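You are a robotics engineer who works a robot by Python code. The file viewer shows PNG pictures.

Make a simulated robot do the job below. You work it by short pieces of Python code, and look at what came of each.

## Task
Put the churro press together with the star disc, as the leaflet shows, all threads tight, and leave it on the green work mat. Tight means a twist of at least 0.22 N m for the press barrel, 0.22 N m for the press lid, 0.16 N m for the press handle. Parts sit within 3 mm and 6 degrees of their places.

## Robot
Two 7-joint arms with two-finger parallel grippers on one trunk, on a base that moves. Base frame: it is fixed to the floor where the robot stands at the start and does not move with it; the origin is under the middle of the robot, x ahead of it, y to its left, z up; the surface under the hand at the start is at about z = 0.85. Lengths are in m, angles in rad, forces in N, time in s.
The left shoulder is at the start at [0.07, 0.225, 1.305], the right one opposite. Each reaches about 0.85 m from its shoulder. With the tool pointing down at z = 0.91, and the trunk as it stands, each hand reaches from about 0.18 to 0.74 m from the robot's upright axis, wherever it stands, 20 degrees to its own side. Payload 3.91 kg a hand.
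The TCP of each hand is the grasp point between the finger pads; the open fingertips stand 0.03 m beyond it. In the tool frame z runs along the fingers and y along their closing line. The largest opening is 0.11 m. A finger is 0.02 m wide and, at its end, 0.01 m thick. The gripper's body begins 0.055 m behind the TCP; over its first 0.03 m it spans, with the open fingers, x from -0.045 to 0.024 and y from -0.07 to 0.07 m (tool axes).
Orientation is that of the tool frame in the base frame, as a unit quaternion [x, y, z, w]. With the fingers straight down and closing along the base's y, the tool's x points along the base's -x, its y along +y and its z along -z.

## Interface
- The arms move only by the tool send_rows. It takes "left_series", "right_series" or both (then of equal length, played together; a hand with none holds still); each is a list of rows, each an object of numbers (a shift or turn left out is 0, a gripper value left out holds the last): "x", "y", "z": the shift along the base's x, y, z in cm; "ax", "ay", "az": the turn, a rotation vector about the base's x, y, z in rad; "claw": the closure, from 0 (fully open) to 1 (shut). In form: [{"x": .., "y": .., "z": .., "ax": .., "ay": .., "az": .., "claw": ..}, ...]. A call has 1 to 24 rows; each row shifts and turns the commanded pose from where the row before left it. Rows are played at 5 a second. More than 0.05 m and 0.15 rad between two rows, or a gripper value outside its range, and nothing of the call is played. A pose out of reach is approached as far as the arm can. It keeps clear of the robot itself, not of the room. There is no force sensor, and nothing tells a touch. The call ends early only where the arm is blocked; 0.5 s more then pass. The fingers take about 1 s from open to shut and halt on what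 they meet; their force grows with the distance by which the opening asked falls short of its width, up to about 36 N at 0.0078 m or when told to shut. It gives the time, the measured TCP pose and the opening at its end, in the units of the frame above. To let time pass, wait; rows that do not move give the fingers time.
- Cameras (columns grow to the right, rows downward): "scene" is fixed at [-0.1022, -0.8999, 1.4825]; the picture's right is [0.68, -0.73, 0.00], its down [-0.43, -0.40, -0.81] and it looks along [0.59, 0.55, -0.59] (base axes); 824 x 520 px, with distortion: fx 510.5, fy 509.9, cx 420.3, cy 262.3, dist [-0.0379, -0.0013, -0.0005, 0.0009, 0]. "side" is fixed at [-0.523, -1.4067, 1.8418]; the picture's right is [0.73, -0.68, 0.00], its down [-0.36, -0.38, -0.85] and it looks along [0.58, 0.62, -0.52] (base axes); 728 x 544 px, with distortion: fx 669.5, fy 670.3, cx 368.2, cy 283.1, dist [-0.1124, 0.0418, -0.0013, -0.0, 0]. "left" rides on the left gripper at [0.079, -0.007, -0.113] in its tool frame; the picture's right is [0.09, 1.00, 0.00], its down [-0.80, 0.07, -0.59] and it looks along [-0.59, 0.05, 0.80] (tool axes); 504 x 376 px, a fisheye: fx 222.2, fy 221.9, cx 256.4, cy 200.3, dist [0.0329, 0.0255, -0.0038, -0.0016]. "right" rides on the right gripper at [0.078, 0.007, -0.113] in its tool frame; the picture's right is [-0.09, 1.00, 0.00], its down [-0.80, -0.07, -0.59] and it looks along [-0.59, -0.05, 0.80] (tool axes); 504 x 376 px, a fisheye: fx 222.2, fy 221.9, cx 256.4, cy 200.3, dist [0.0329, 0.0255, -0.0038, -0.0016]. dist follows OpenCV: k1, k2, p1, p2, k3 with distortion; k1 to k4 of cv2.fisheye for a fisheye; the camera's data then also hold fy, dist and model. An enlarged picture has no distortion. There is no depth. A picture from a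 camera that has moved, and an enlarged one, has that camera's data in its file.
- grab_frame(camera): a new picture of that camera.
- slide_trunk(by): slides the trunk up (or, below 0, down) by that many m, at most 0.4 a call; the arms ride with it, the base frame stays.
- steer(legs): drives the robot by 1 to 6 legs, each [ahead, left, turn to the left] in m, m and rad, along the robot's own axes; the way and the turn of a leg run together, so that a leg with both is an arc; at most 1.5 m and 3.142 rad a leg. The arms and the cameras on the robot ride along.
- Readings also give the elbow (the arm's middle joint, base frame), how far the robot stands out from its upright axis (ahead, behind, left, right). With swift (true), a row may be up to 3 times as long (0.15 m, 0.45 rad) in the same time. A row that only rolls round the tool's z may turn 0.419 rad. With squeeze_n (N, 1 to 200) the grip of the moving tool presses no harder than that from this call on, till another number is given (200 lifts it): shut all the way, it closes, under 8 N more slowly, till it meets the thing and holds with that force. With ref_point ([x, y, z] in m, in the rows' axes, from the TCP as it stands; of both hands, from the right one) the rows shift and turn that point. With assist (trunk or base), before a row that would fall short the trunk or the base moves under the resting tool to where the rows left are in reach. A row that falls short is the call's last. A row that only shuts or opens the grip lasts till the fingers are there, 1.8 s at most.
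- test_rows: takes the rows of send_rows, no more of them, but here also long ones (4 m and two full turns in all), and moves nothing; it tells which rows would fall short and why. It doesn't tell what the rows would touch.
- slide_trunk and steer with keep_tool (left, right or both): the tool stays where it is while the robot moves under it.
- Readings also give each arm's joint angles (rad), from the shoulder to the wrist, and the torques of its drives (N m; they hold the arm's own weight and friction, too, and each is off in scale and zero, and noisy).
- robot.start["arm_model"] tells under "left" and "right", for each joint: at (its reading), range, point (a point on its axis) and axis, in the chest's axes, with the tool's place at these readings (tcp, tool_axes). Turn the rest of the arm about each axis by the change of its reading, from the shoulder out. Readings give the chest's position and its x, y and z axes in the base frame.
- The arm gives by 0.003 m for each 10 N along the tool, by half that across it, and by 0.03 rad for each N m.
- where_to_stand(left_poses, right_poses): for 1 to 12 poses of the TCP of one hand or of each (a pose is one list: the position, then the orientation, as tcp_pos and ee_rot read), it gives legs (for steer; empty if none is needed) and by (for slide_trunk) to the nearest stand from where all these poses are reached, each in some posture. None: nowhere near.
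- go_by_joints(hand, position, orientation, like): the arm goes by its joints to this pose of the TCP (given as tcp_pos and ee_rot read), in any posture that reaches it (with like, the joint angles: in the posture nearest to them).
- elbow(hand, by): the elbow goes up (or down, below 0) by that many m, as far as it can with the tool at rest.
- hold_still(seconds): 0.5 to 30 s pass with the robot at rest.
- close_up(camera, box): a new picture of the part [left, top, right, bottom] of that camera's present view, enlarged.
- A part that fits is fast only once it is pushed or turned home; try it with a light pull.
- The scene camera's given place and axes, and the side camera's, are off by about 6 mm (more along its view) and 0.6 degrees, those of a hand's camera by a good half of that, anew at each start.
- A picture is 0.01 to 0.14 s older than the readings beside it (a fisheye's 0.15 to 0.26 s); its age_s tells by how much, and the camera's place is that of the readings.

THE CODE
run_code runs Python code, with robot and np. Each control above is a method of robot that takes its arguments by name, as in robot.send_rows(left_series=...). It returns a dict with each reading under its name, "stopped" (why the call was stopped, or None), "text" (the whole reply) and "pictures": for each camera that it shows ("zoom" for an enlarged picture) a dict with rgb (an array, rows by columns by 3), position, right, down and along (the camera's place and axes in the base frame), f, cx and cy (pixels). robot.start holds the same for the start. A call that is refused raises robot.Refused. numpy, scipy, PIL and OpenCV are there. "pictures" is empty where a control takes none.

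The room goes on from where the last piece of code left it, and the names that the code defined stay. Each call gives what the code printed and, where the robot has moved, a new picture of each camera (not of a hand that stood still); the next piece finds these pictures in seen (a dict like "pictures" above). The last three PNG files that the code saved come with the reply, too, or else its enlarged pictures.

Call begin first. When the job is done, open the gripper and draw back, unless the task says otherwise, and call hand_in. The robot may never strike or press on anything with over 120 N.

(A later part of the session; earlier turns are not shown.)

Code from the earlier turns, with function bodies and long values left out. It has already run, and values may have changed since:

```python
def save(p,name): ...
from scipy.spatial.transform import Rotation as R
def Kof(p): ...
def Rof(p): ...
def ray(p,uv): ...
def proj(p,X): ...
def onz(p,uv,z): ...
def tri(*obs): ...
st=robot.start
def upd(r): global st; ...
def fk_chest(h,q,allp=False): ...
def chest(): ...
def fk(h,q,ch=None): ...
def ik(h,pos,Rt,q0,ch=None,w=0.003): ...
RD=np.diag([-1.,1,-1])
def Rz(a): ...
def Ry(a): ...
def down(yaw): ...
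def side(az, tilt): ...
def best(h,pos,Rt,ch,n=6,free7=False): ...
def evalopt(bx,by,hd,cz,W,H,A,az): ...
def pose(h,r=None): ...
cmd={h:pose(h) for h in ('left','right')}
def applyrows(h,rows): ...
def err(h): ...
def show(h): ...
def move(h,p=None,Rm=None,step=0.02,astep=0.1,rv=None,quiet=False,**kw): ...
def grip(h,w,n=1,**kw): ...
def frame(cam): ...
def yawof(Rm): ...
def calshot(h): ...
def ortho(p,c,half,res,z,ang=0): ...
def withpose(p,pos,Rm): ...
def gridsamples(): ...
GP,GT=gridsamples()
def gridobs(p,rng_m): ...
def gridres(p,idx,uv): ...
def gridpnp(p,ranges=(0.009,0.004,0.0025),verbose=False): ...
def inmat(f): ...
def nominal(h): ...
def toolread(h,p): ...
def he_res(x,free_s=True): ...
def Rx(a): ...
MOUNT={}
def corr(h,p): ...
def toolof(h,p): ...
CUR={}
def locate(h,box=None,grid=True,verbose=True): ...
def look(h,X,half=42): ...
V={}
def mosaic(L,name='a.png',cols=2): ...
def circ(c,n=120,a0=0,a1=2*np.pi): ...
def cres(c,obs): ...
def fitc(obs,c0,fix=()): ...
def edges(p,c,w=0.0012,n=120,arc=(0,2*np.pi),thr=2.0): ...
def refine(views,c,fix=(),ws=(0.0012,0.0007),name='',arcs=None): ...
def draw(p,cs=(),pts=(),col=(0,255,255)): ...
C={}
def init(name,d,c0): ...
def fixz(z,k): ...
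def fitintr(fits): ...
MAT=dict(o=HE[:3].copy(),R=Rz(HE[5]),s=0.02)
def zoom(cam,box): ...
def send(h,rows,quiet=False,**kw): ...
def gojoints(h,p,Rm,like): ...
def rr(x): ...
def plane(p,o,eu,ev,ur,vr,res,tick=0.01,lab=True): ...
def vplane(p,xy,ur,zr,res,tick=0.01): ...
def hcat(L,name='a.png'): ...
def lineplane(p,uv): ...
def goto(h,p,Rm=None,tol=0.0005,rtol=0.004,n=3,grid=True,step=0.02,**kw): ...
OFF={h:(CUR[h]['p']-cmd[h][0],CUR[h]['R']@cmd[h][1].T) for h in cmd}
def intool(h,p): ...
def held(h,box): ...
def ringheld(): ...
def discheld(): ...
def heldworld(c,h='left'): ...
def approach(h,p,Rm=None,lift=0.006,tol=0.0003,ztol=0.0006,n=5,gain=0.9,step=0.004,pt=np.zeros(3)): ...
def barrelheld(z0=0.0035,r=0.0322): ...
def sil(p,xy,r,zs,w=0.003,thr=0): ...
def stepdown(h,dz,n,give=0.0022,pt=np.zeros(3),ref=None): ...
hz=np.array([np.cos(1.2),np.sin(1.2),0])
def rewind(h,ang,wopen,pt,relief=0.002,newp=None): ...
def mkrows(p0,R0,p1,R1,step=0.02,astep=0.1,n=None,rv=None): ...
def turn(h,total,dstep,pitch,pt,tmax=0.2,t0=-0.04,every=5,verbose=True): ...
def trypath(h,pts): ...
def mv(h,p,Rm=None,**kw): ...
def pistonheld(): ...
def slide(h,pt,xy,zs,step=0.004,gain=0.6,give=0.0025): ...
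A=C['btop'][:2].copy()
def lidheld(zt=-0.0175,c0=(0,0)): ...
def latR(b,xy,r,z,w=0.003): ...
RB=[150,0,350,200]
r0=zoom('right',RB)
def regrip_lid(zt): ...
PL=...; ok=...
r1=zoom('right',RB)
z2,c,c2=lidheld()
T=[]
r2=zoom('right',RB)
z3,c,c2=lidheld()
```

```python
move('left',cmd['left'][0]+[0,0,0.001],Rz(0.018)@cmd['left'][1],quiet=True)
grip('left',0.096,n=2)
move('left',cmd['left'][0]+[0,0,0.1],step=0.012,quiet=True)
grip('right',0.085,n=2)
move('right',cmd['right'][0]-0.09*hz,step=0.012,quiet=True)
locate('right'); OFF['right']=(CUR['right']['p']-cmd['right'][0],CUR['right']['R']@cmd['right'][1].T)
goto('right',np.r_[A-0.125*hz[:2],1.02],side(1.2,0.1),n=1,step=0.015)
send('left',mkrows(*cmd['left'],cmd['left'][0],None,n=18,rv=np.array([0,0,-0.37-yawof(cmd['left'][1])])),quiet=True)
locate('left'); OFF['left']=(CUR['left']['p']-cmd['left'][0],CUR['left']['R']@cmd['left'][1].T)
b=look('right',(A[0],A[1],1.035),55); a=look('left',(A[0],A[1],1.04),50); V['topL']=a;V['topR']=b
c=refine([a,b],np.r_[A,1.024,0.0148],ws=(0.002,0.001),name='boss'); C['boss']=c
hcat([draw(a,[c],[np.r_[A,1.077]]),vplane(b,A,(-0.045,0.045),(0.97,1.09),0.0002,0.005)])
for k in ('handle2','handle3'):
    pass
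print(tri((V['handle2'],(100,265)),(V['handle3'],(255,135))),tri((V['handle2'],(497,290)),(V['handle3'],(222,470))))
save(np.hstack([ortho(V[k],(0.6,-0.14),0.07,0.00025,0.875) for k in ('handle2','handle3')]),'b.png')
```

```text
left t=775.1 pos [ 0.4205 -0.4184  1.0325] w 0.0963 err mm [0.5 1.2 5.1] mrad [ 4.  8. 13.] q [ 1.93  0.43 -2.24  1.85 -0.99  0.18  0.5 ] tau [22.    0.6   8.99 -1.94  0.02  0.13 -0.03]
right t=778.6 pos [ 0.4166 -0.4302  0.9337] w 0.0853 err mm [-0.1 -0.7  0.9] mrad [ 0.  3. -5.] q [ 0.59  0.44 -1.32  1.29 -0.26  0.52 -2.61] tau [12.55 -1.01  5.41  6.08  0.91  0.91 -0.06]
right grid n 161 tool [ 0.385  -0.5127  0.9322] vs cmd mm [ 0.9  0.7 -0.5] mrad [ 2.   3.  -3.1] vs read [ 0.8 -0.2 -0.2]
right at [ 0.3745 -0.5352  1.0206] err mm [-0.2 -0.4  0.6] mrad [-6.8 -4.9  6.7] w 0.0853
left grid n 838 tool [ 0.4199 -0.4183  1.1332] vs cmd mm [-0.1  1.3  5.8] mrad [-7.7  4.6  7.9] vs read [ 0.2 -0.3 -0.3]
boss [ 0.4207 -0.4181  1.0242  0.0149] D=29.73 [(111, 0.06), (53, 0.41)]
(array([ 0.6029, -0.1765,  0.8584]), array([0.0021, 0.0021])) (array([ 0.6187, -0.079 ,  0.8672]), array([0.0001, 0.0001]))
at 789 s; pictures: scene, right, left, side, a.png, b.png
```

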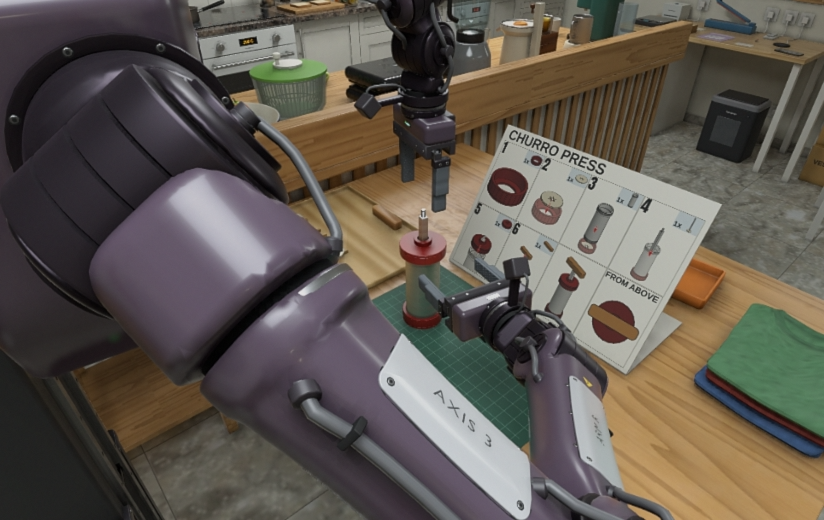

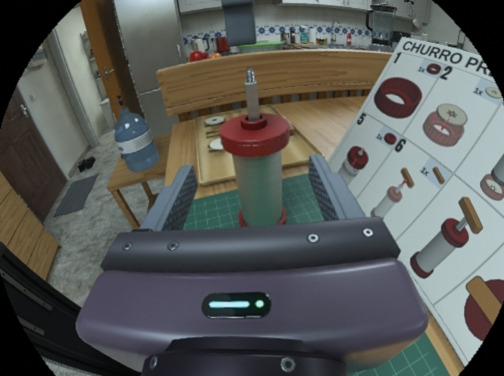

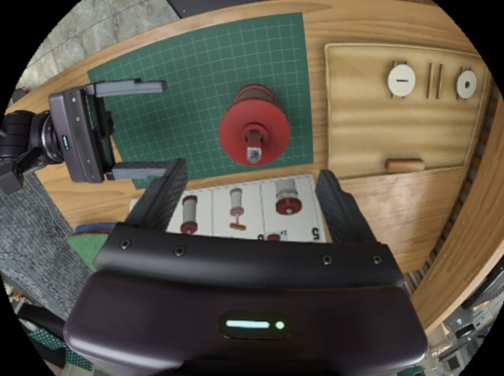

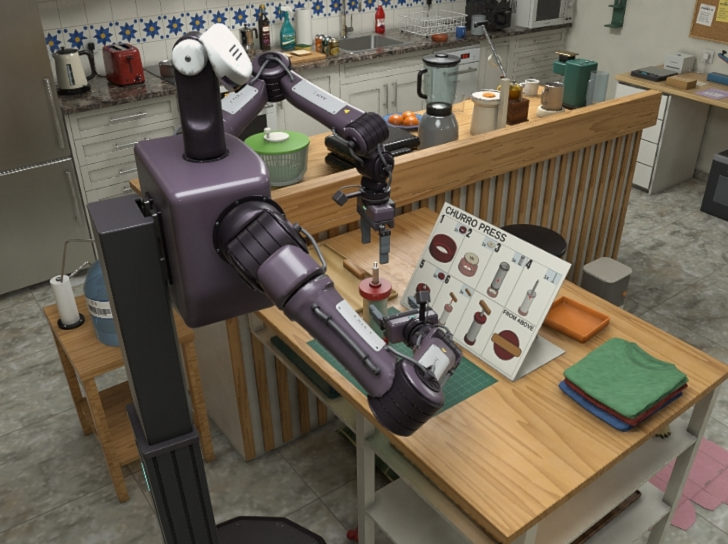

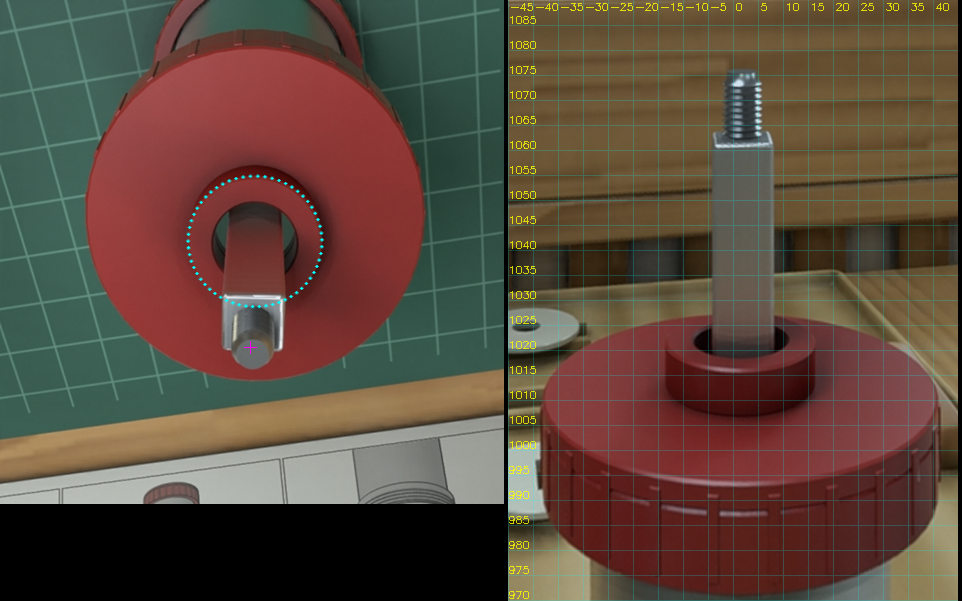

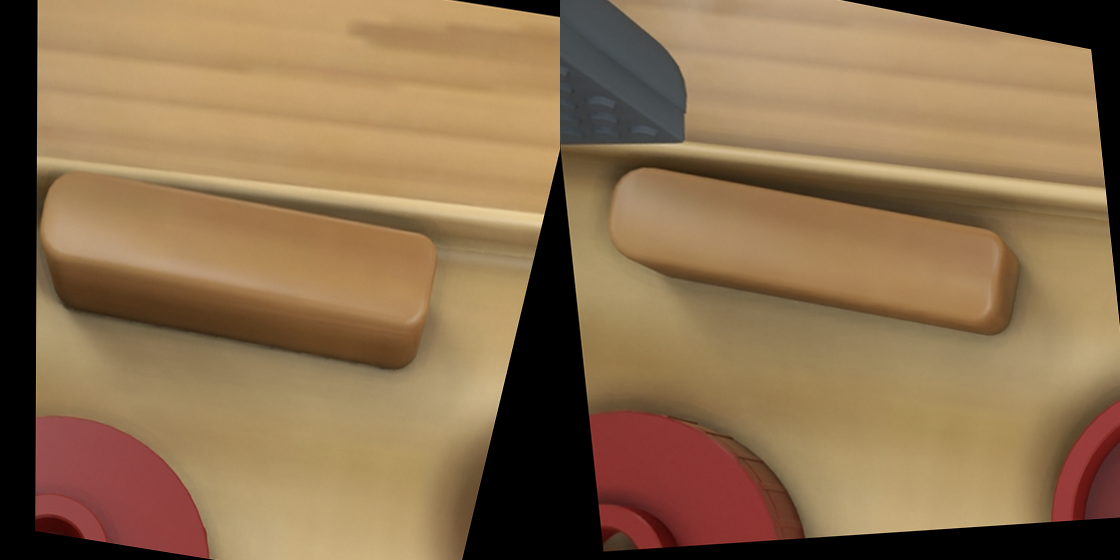

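```python
A=C['boss'][:2].copy()
mv('left',(0.47,-0.28,1.125),down(-0.8),step=0.025,quiet=True)
grip('left',0.04,quiet=True)
mv('left',(0.59,-0.14,0.99),down(-1.75),step=0.02,quiet=True)
goto('left',(0.608,-0.131,0.945),down(-1.75),n=1,step=0.012); show('left')
a=look('left',(0.608,-0.131,0.872),60); V['handle5']=a
locate('right'); b=look('right',(0.608,-0.131,0.872)); V['handleR']=b
hcat([a['rgb'],plane(a,(0.608,-0.131,0.877),(np.cos(-0.18),np.sin(-0.18),0),(-np.sin(-0.18),np.cos(-0.18),0),(-0.04,0.04),(-0.06,0.07),0.0002,0.005),b['rgb']])
```

```text
left at [ 0.6102 -0.1313  0.9435] err mm [ 2.2 -0.3 -1.5] mrad [6.7 6.3 3.9] w 0.0394
left t=796.8 pos [ 0.6101 -0.1312  0.9437] w 0.0394 err mm [2.  1.1 4.5] mrad [ 0. 11. 13.] q [ 1.54  0.76 -2.19  0.95 -1.02  0.33  0.38] tau [24.44  0.25  6.78 -2.55 -0.13  0.09 -0.06]
right grid n 0 tool [ 0.3751 -0.5335  1.0212] vs cmd mm [1.3 2.  0.7] mrad [-0.   4.9  1.4] vs read [0. 0. 0.]
at 797 s; pictures: scene, right, left, side, a.png
```

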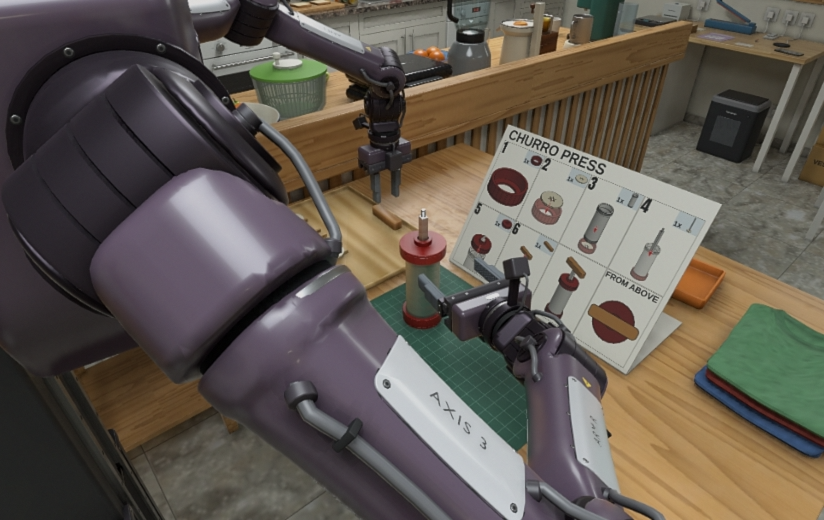

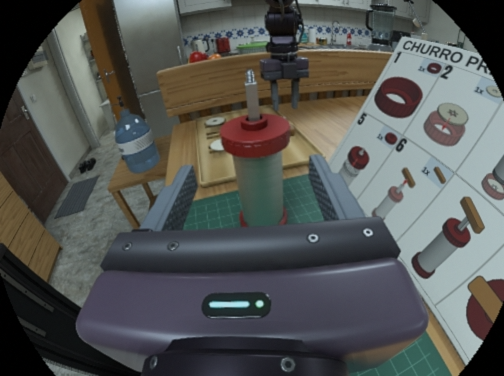

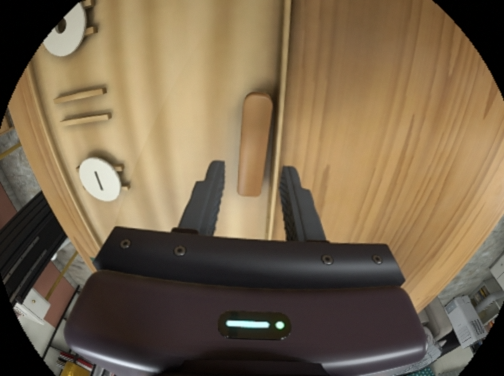

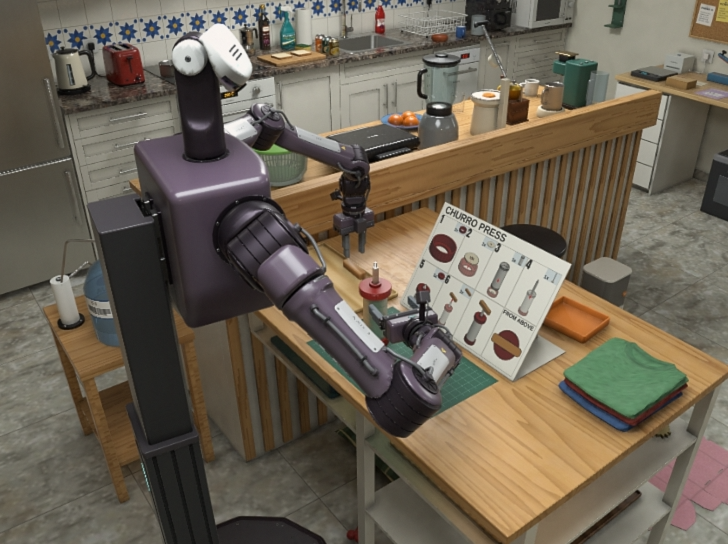

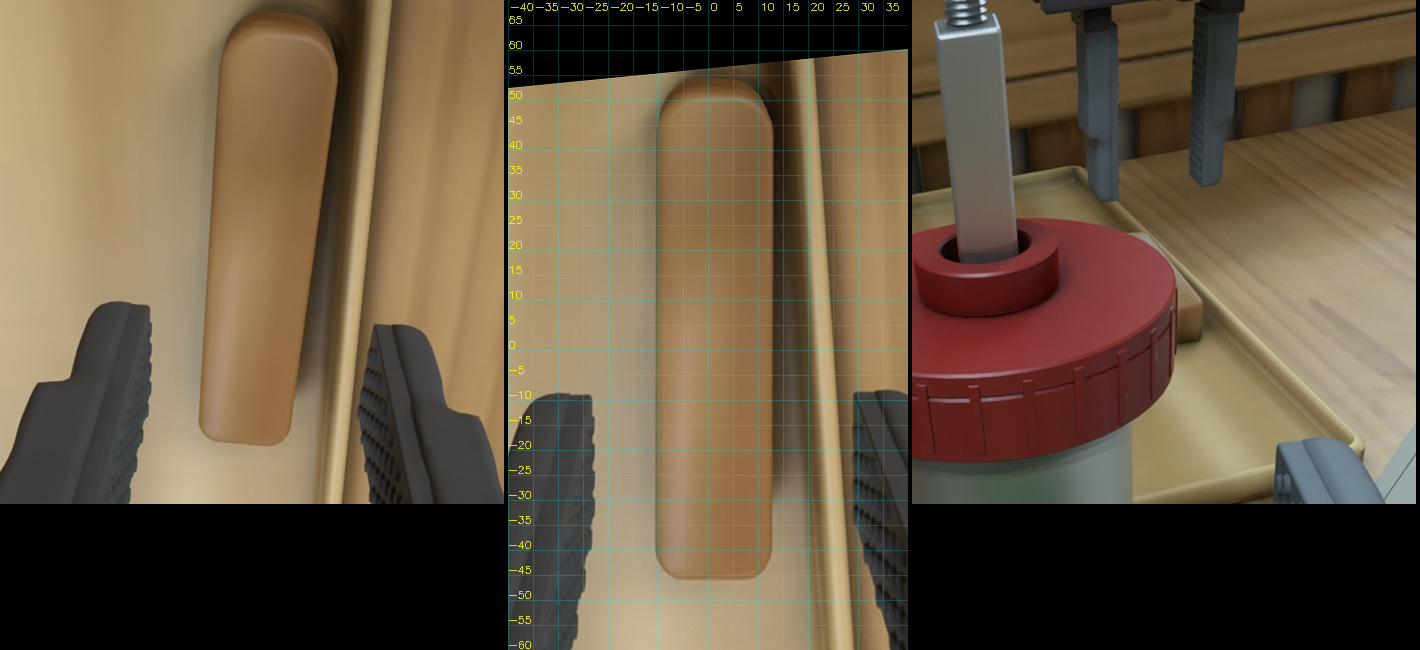

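```python
eu=np.array([np.cos(-0.18),np.sin(-0.18),0]); ev=np.array([-np.sin(-0.18),np.cos(-0.18),0]); HC=np.array([0.608,-0.131,0])+0.0012*eu+0.0025*ev; print(HC)
ims=[plane(V['ringR'],HC-0.048*ev,eu,(0,0,1.),(-0.03,0.05),(0.84,0.9),0.00015,0.005),plane(V['handle2'],HC-0.0116*eu,-ev,(0,0,1.),(-0.06,0.06),(0.84,0.9),0.00015,0.005)]
hcat(ims)
hcat([plane(V[k],HC+[0,0,z],eu,ev,(-0.02,0.04),(-0.09,0.02),0.00025,0.005) for z in (0.864,0.868) for k in ('handle5','handle2','handle3')],'b.png')
```

```text
[ 0.6096 -0.1288  0.    ]
at 797 s; pictures: a.png, b.png
```

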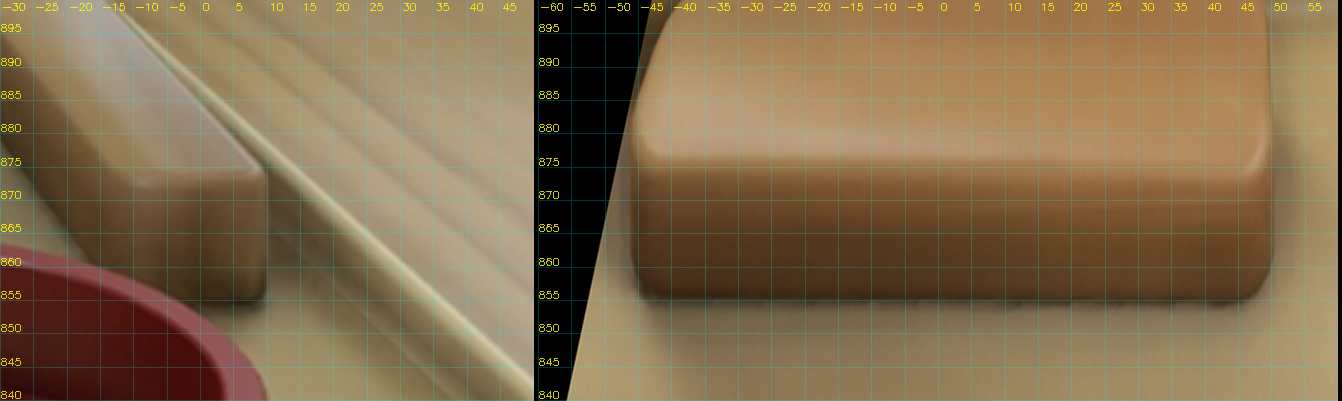

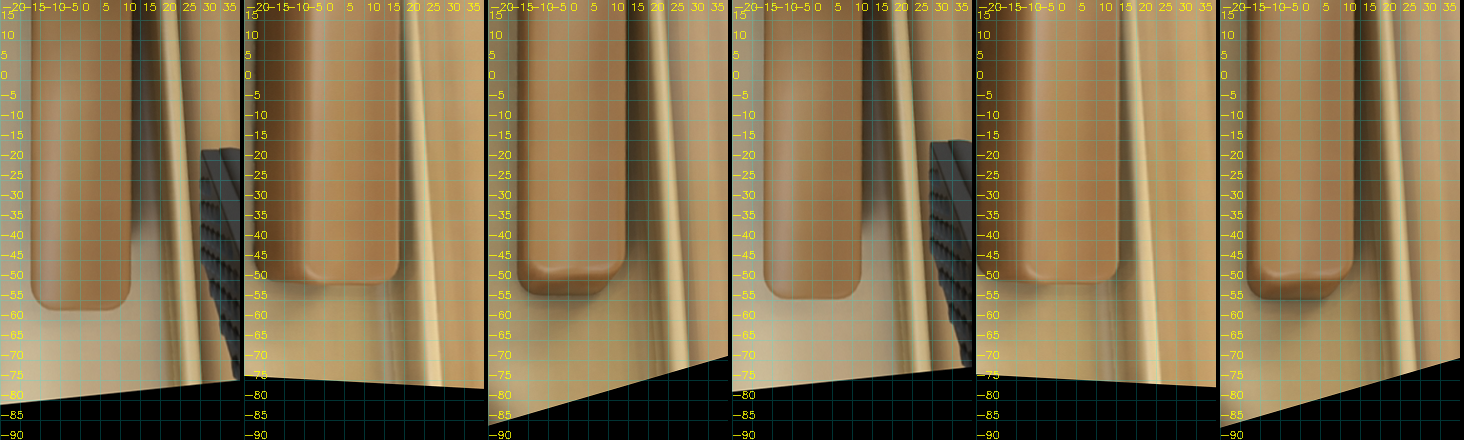

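```python
grip('left',0.034,quiet=True)
goto('left',(HC[0],HC[1],0.905),down(-1.75),n=1,step=0.01)
goto('left',(HC[0],HC[1],0.8962),down(-1.75),n=1,step=0.004)
HB=[185,95,325,235]
def handleview():
    z=held('left',HB); return plane(z,(0,0,-0.0212),(0,1,0),(-1,0,0),(-0.03,0.03),(-0.06,0.06),0.0002,0.005)
h0=handleview()
grip('left',0,n=4,squeeze_n=34); h1=handleview()
move('left',cmd['left'][0]+[0,0,0.015],step=0.003); h2=handleview()
hcat([h0,h1,h2])
```

```text
left at [ 0.608  -0.1287  0.906 ] err mm [-1.7  0.   1. ] mrad [2.3 1.4 1.9] w 0.0338
left at [ 0.6092 -0.1254  0.8958] err mm [-0.4  3.4 -0.4] mrad [-3.3 -4.5 -7.3] w 0.0338
left t=802.8 pos [ 0.6092 -0.1271  0.8962] w 0.0232 err mm [-0.   2.6  5.3] mrad [-2.  9.  6.] q [ 1.41  0.7  -2.18  0.83 -0.92  0.36  0.36] tau [23.95  2.3   5.51 -2.99 -0.07  0.16 -0.03]
left t=804.4 pos [ 0.6089 -0.1278  0.9105] w 0.0232 err mm [-0.3  1.9  4.6] mrad [-2.  9.  6.] q [ 1.45  0.73 -2.17  0.88 -0.95  0.34  0.36] tau [24.06  2.38  6.26 -2.64  0.    0.08 -0.01]
at 804 s; pictures: scene, left, side, a.png
```

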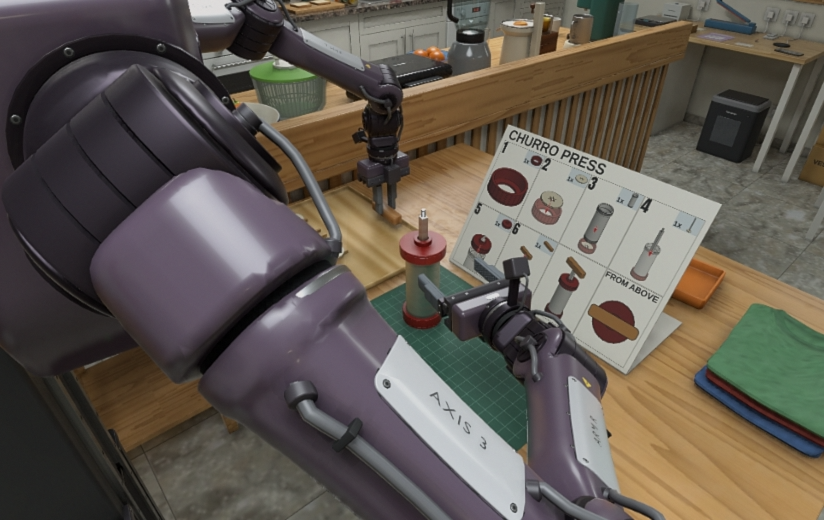

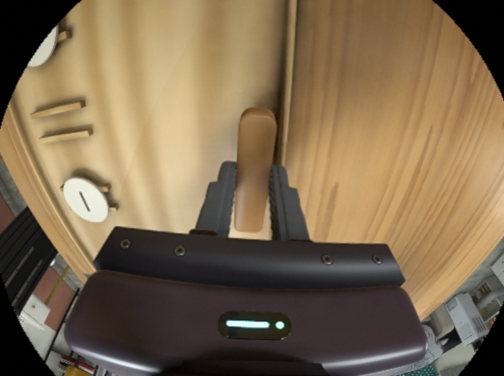

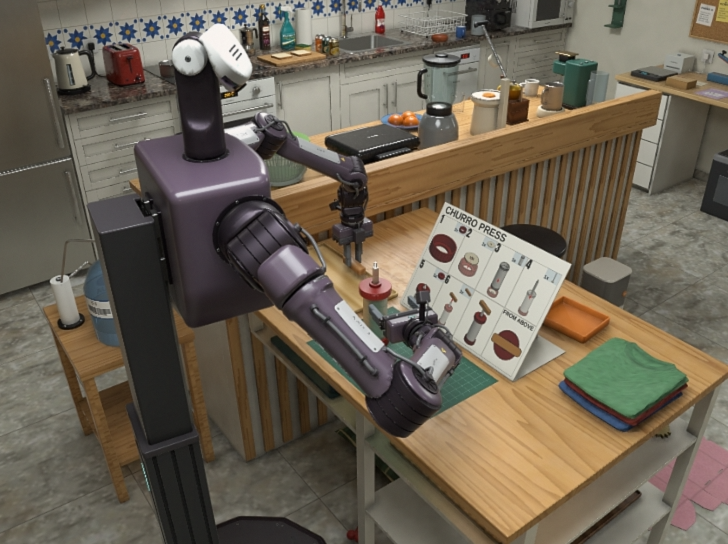

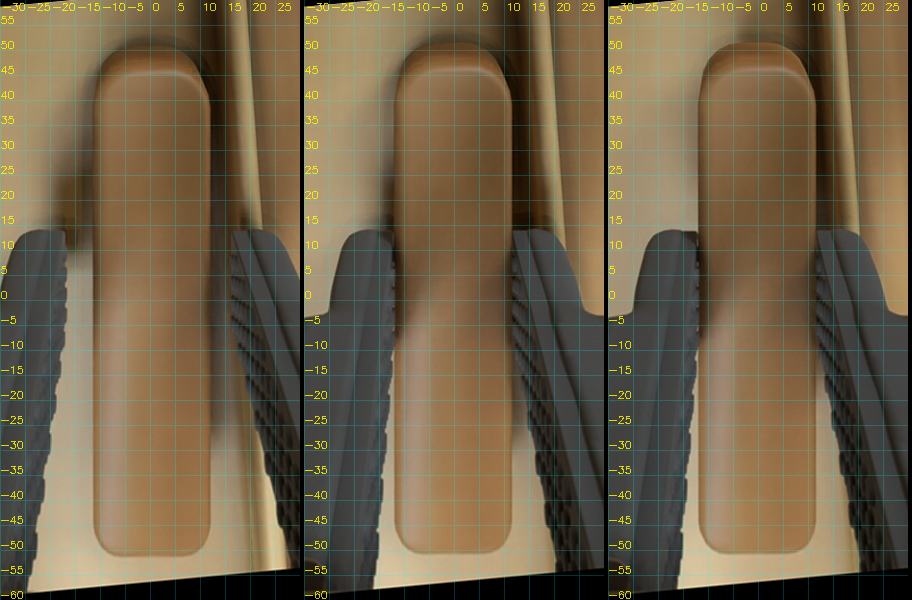

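```python
mv('left',(0.59,-0.14,0.99),down(-1.75),step=0.012,quiet=True)
mv('left',(0.48,-0.28,1.16),down(-1.0),step=0.018,quiet=True)
q=onz(V['topL'],[(224,295),(284,297),(282,350),(222,348)],1.063); d=(q[1]-q[0])+(q[2]-q[3]); yr=np.arctan2(-d[0],d[1]); print('rod centre',q.mean(0),'yaw',yr,'az',yr+np.pi/2)
RC=q.mean(0)[:2]; azr=yr+np.pi/2
RH=side(azr,0.03); G=np.r_[RC,1.041]; PH=G-0.018*RH[:,2]; hz2=np.array([np.cos(azr),np.sin(azr),0])
grip('right',0.04,quiet=True)
goto('right',PH-0.05*hz2,RH,n=1,step=0.012,grid=False); show('right')
def rodR(zs=(0.0,0.005,0.01)):
    z=intool('right',zoom('right',[196,90,316,210])); return z
b=look('right',(RC[0],RC[1],1.045),55)
hcat([b['rgb'],vplane(b,RC,(-0.03,0.03),(1.0,1.09),0.0002,0.005)])
```

```text
rod centre [ 0.4219 -0.4185  1.063 ] yaw -0.3068735387797075 az 1.263922788015189
right at [ 0.4007 -0.4832  1.0411] err mm [-0.6  0.1 -0.4] mrad [ 6.3  3.6 -3.5] w 0.0397
right t=813.4 pos [ 0.4005 -0.4832  1.0411] w 0.0397 err mm [-0.1  0.4 -0.5] mrad [1. 1. 1.] q [ 0.61  0.7  -1.2   1.61 -0.32  0.61 -2.49] tau [12.66  1.11  6.34  5.79  1.08  0.81 -0.06]
at 813 s; pictures: scene, right, left, side, a.png
```

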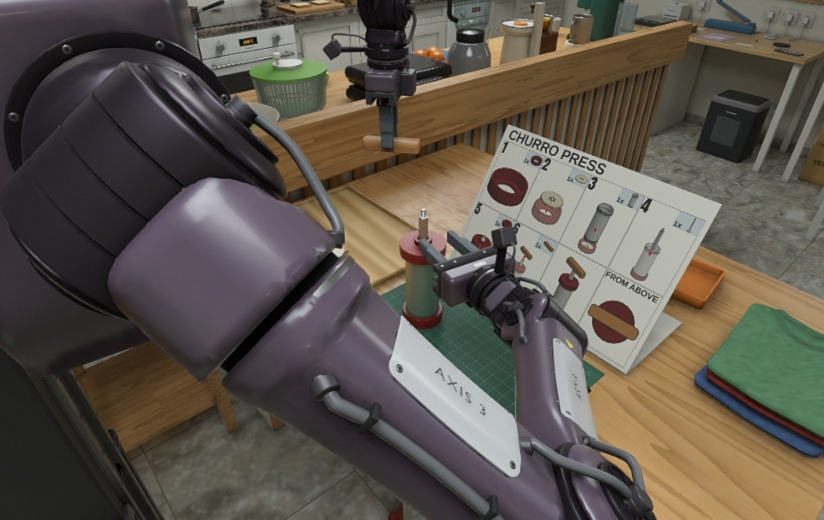

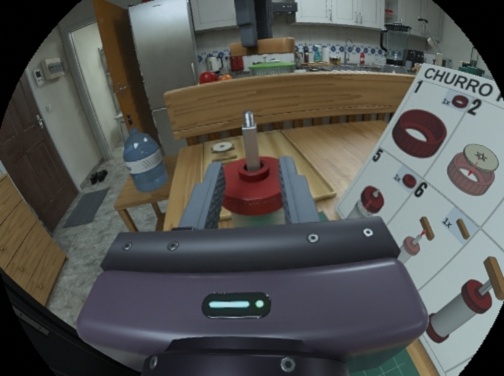

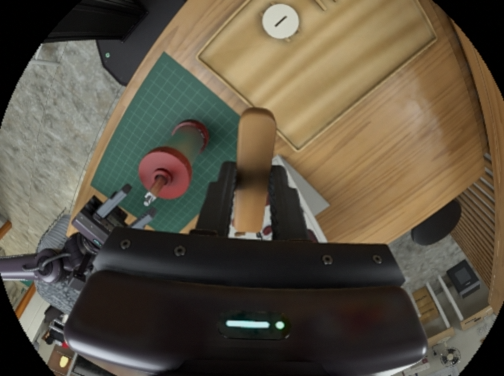

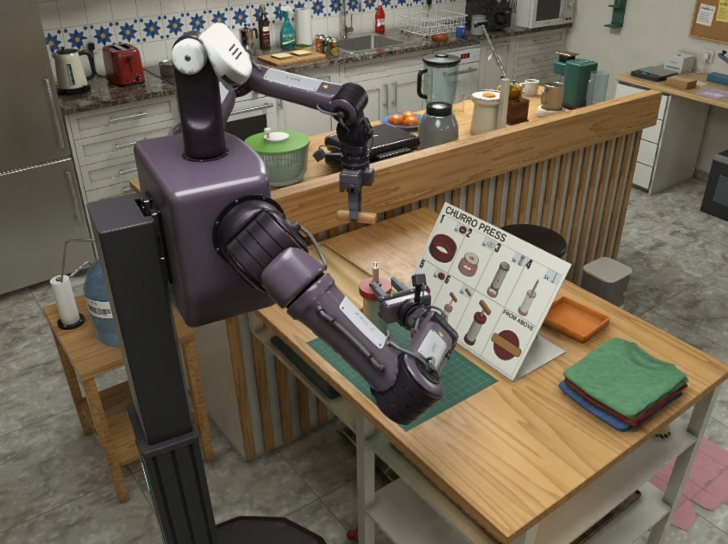

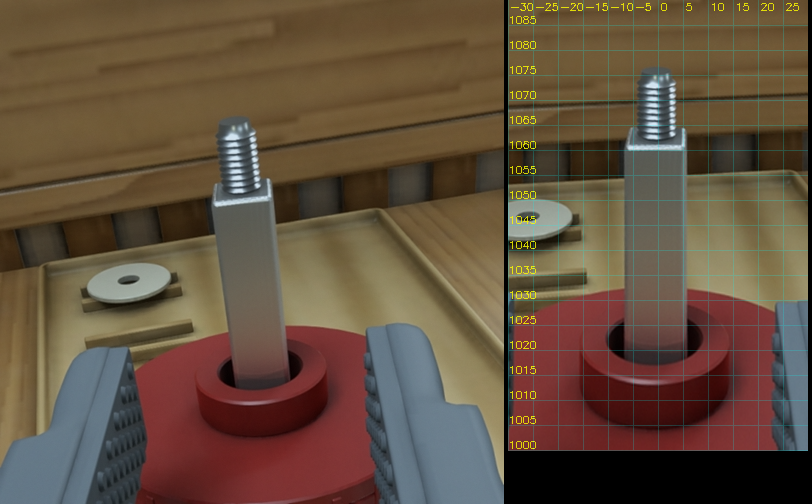

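```python
yh=yr-0.05
axl=np.array([np.cos(yh),np.sin(yh),0]); Rt=R.from_rotvec(-0.75*axl).as_matrix()@down(yh); print(Rt[:,2])
goto('left',(0.45,-0.33,1.16),Rt,n=1,step=0.015); show('left')
locate('right',grid=False)
pt,Rl=CUR['left']['p'],CUR['left']['R']
b=look('right',pt+0.04*Rl[:,2],45)
hcat([b['rgb'],plane(b,pt+0.0415*Rl[:,2],-Rl[:,0],-Rl[:,1],(-0.06,0.06),(-0.03,0.03),0.00015,0.005)])
```

```text
[-0.2381 -0.6387 -0.7317]
left at [ 0.4496 -0.3326  1.1608] err mm [-0.4 -2.6  0.8] mrad [-3.9  8.5  3.7] w 0.0232
left t=816.5 pos [ 0.4499 -0.3322  1.1595] w 0.0232 err mm [-0.1  2.1  4.4] mrad [-6. 15. 10.] q [ 1.88  1.2  -1.94  1.85 -0.99  0.71  2.3 ] tau [17.94 -4.64 11.51 -0.85  1.02  0.53 -0.08]
right grid n 0 tool [ 0.4008 -0.4828  1.0412] vs cmd mm [ 0.2  0.8 -0.3] mrad [ 2.   2.1 -0.2] vs read [0. 0. 0.]
at 817 s; pictures: scene, left, side, a.png
```

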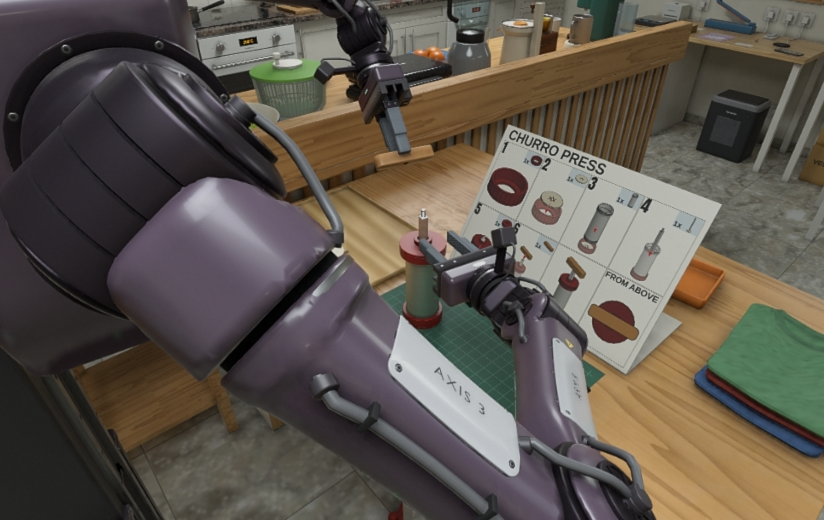

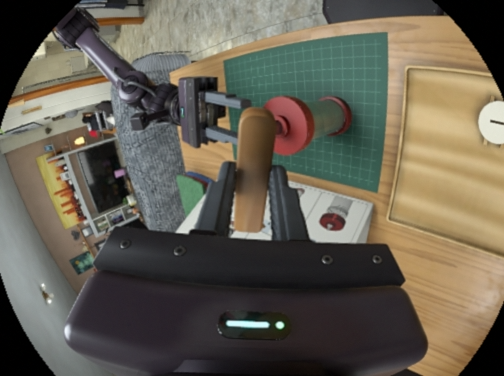

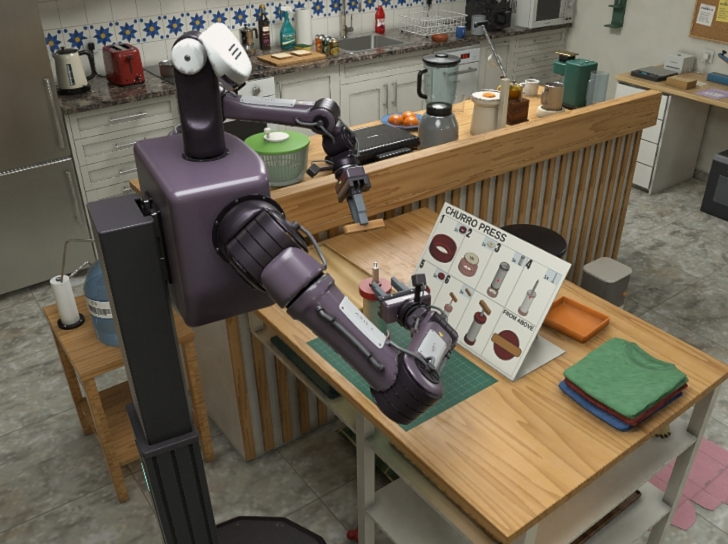

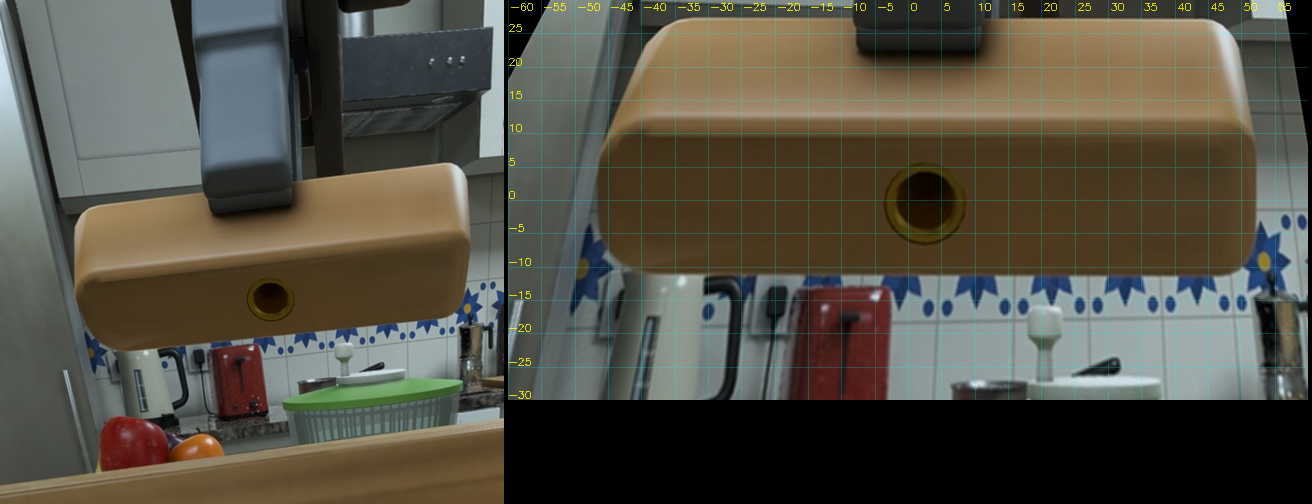

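```python
mv('left',(0.44,-0.35,1.15),down(yh),step=0.015,quiet=True)
goto('right',PH+0.0005*-RH[:,1],RH,n=1,step=0.008,grid=False)
def rodintool():
    z=intool('right',zoom('right',[206,100,306,200]))
    # plane of the rod's near face, in the tool-fixed frame (x=-tool x, z=-tool z)
    im=plane(z,(0,0,-0.012),(0,1,0),(-1,0,0),(-0.025,0.025),(-0.02,0.04),0.0001,0.005); return im
im=rodintool(); locate('left')
a=look('left',(RC[0],RC[1],1.045),42)
hcat([im,a['rgb']])
```

```text
right at [ 0.4155 -0.437   1.0421] err mm [-0.5 -1.5  0.5] mrad [ 1.2  0.4 -3.9] w 0.0397
left grid n 0 tool [ 0.4412 -0.351   1.151 ] vs cmd mm [0.8 0.7 6.7] mrad [-8.1  3.6 11.7] vs read [0. 0. 0.]
at 822 s; pictures: scene, right, left, side, a.png
```

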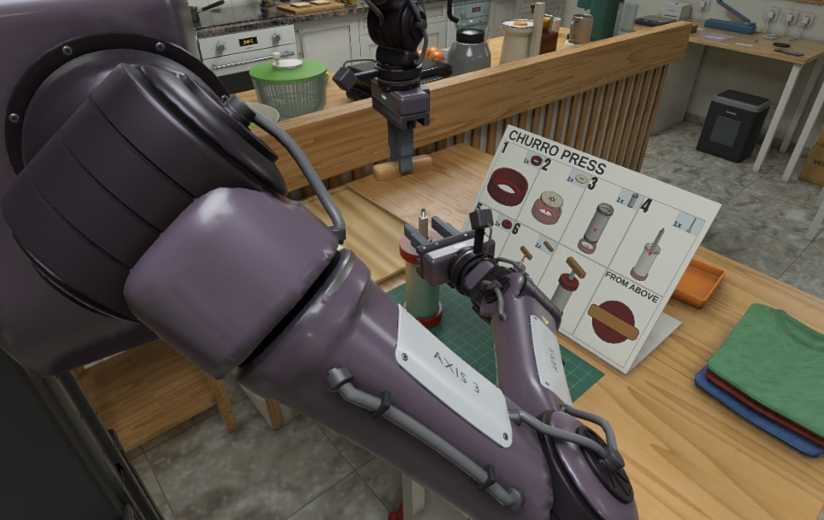

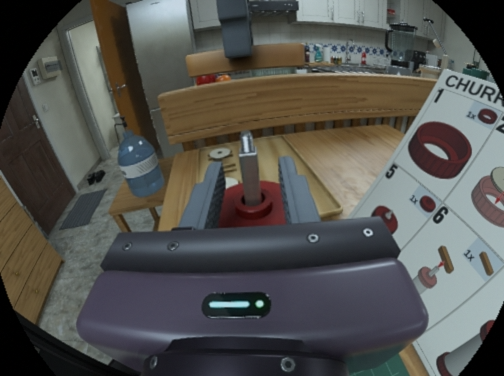

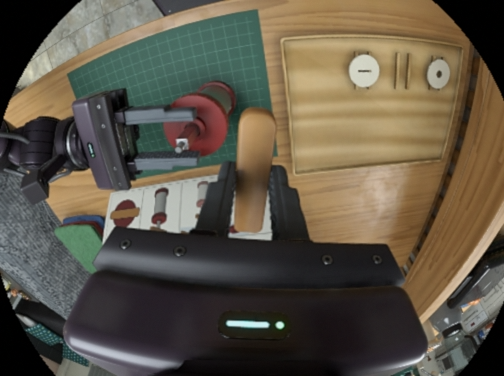

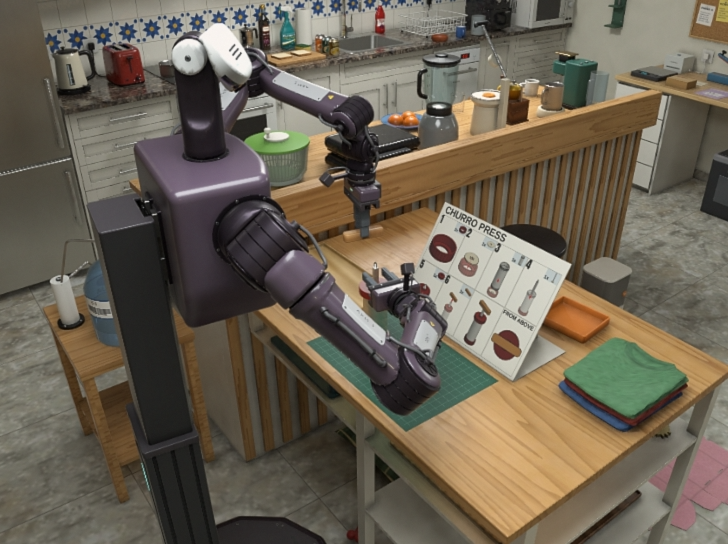

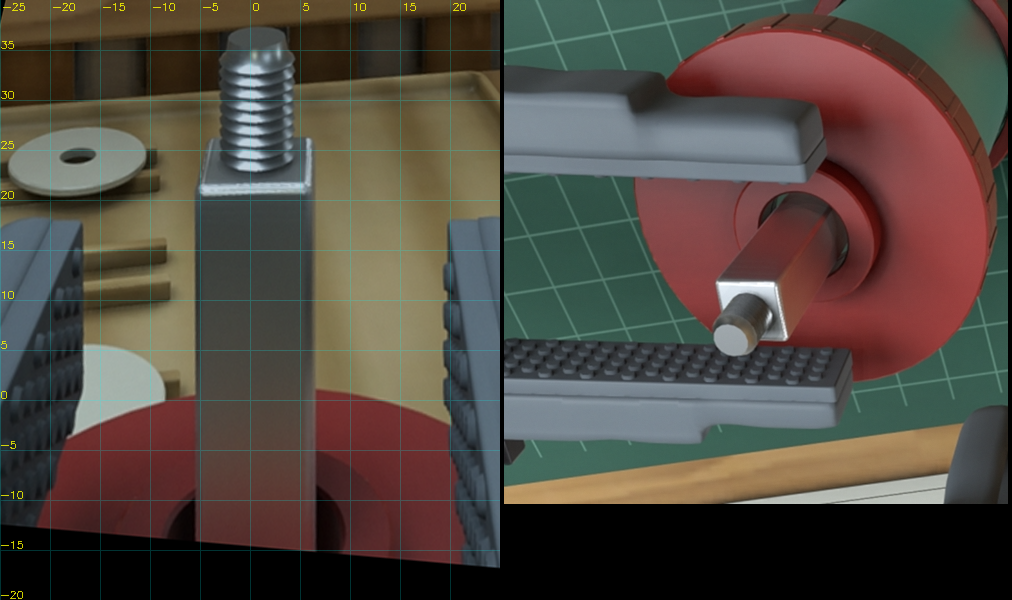

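```python
grip('right',0.02,quiet=True); grip('right',0,n=4,squeeze_n=200)
goto('left',(0.425,-0.39,1.14),down(yh),n=1,step=0.012)
locate('left'); a=look('left',(RC[0],RC[1],1.06),42); V['stud1']=a
tip=refine([a],np.r_[RC,1.0768,0.0028],ws=(0.0015,0.0008),fix=(2,),name='tip')
cb=refine([a],C['boss'],ws=(0.002,0.001),fix=(2,3),name='boss')
locate('right',grid=False); b=look('right',(RC[0],RC[1],1.075),42)
mosaic([draw(a,[tip,cb]),draw(b,[tip])])
```

```text
right t=824.2 pos [ 0.416  -0.437   1.0412] w 0.0112 err mm [ 0.2 -1.2 -0.8] mrad [-0.  3. -3.] q [ 0.64  0.57 -1.22  1.56 -0.32  0.53 -2.49] tau [13.5  -0.71  6.71  6.61  1.21  1.01 -0.02]
left at [ 0.4272 -0.3889  1.1395] err mm [ 2.2  1.1 -0.5] mrad [ -2.1 -10.8   0.9] w 0.0232
left grid n 0 tool [ 0.4272 -0.3888  1.1395] vs cmd mm [1.7 2.9 5.3] mrad [-7.7  4.1 11.4] vs read [0. 0. 0.]
tip [ 0.4225 -0.419   1.0768  0.003 ] D=6.05 [(115, 0.04)]
boss [ 0.4192 -0.4179  1.0242  0.0149] D=29.73 [(59, 0.46)]
right grid n 0 tool [ 0.4157 -0.4373  1.0419] vs cmd mm [-0.1 -1.5 -0.1] mrad [ 1.   3.5 -5.4] vs read [0. 0. 0.]
at 828 s; pictures: scene, right, left, side, a.png
```

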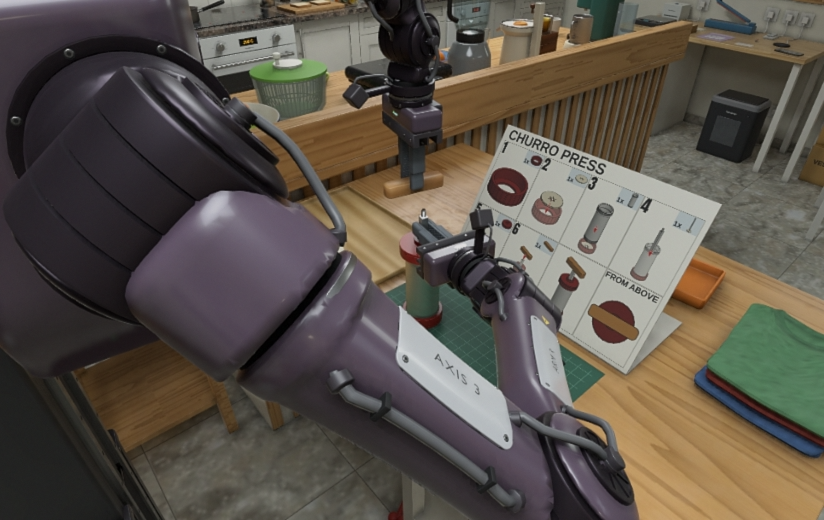

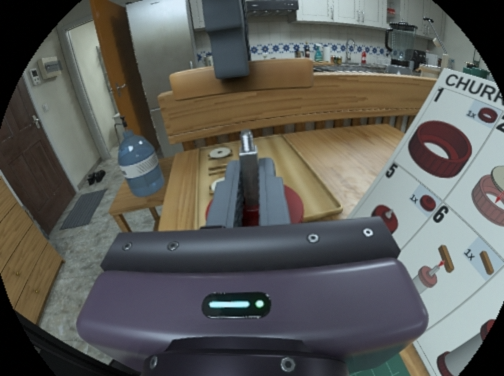

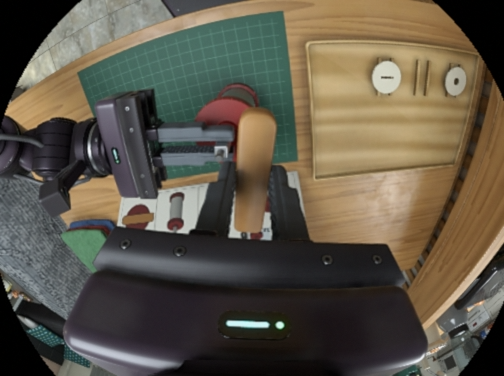

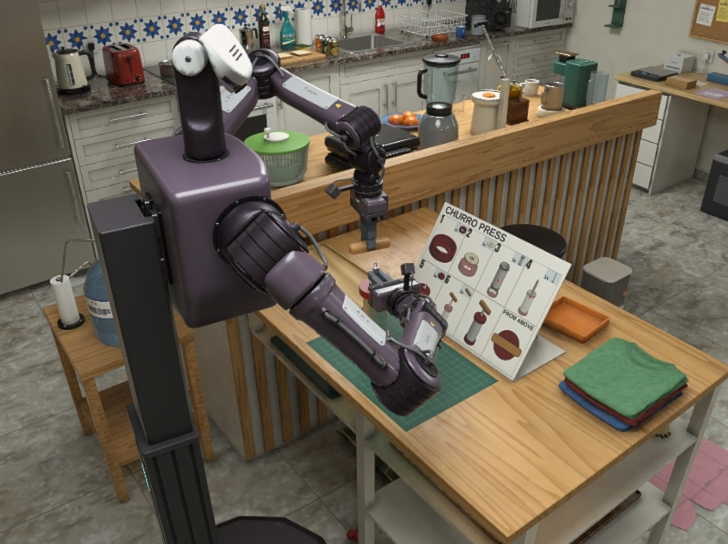

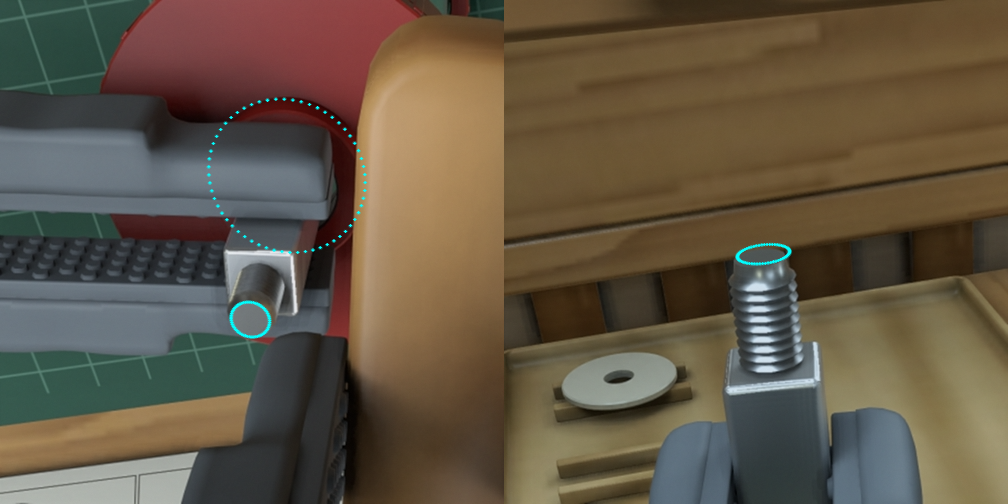

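```python
def locate(h,box=None,grid=True,verbose=True):
    upd(robot.hold_still(seconds=0.5))
    raw=corr(h,frame(h))
    p2,R2=pose(h); t,Rc=MOUNT[h]
    pos=(raw['position']+p2+R2@t)/2; Rm=R.from_matrix([Rof(raw),R2@Rc]).mean().as_matrix()
    raw=withpose(raw,pos,Rm); f=raw; n=0
    if grid:
        X=MAT['o']+MAT['s']*GP@MAT['R'].T; X=X[(X-pos)@raw['along']>0.05]; uv=proj(raw,X); ii=np.round(uv).astype(int)
        ok=(ii[:,0]>40)&(ii[:,0]<464)&(ii[:,1]>3)&(ii[:,1]<370); ii=ii[ok]; px=raw['rgb'][ii[:,1],ii[:,0]].astype(float); uv=uv[ok][px[:,1]>px[:,0]*1.15+3]
        if len(uv)>80:
            if box is None:
                lo=np.percentile(uv,5,0);hi=np.percentile(uv,95,0); cc=(lo+hi)/2; w=min(max((hi-lo).max(),100),200)/2
                cc=np.clip(cc,[w+20,w],[484-w,376-w]); box=[cc[0]-w,cc[1]-w,cc[0]+w,cc[1]+w]
            z=withpose(zoom(h,box),pos,Rm)
            try:
                f=gridpnp(z,(0.005,0.0025)); n=len(f['gobs'][0])
            except Exception: n=0
            if n<60 or np.linalg.norm(f['position']-pos)>0.004: f=raw; n=0
    raw=withpose(raw,f['position'],Rof(f))
    pt,Rt=toolof(h,raw); CUR[h]=dict(raw=raw,p=pt,R=Rt,n=n)
    if verbose or (grid and n==0): print(h,'grid n',n,'tool',pt,'vs cmd mm',np.round((pt-cmd[h][0])*1000,1),'mrad',np.round(R.from_matrix(Rt@cmd[h][1].T).as_rotvec()*1000,1),'vs read',np.round((f['position']-pos)*1000,1))
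    return CUR[h]
locate('left'); OFF['left']=(CUR['left']['p']-cmd['left'][0],CUR['left']['R']@cmd['left'][1].T)
a=look('left',(RC[0],RC[1],1.06),42)
tip=refine([a],np.r_[RC,1.0768,0.003],ws=(0.0015,0.0008),fix=(2,),name='tip')
PHd=np.array([0.0015,-0.0002,-0.042])
goto('left',np.r_[tip[:2],1.130]-down(yh)@(RD@np.r_[PHd[:2],0]),down(yh),n=1,step=0.008)
approach('left',np.r_[tip[:2],1.081],down(yh),pt=PHd,tol=0.0005,ztol=0.0015,gain=0.4,lift=0.004,n=4)
b=look('right',(RC[0],RC[1],1.085),70)
hcat([b['rgb'],vplane(b,tip,(-0.06,0.06),(1.05,1.12),0.00012,0.005)])
```

```text
left grid n 623 tool [ 0.427  -0.3886  1.1391] vs cmd mm [1.6 3.2 4.8] mrad [-6.8  5.2 10.8] vs read [ 0.   0.2 -0.4]
tip [ 0.4221 -0.4185  1.0768  0.003 ] D=6.04 [(115, 0.04)]
left at [ 0.4193 -0.4184  1.131 ] err mm [-1.5 -0.6  1. ] mrad [-5.7 -1.3  0.6] w 0.0232
left tcp [ 0.4212 -0.4179  1.1231] err mm [0.48 0.14 0.12] mrad [ 7.3 -0.8  0.6] w 0.0232
at 831 s; pictures: scene, left, side, a.png
```

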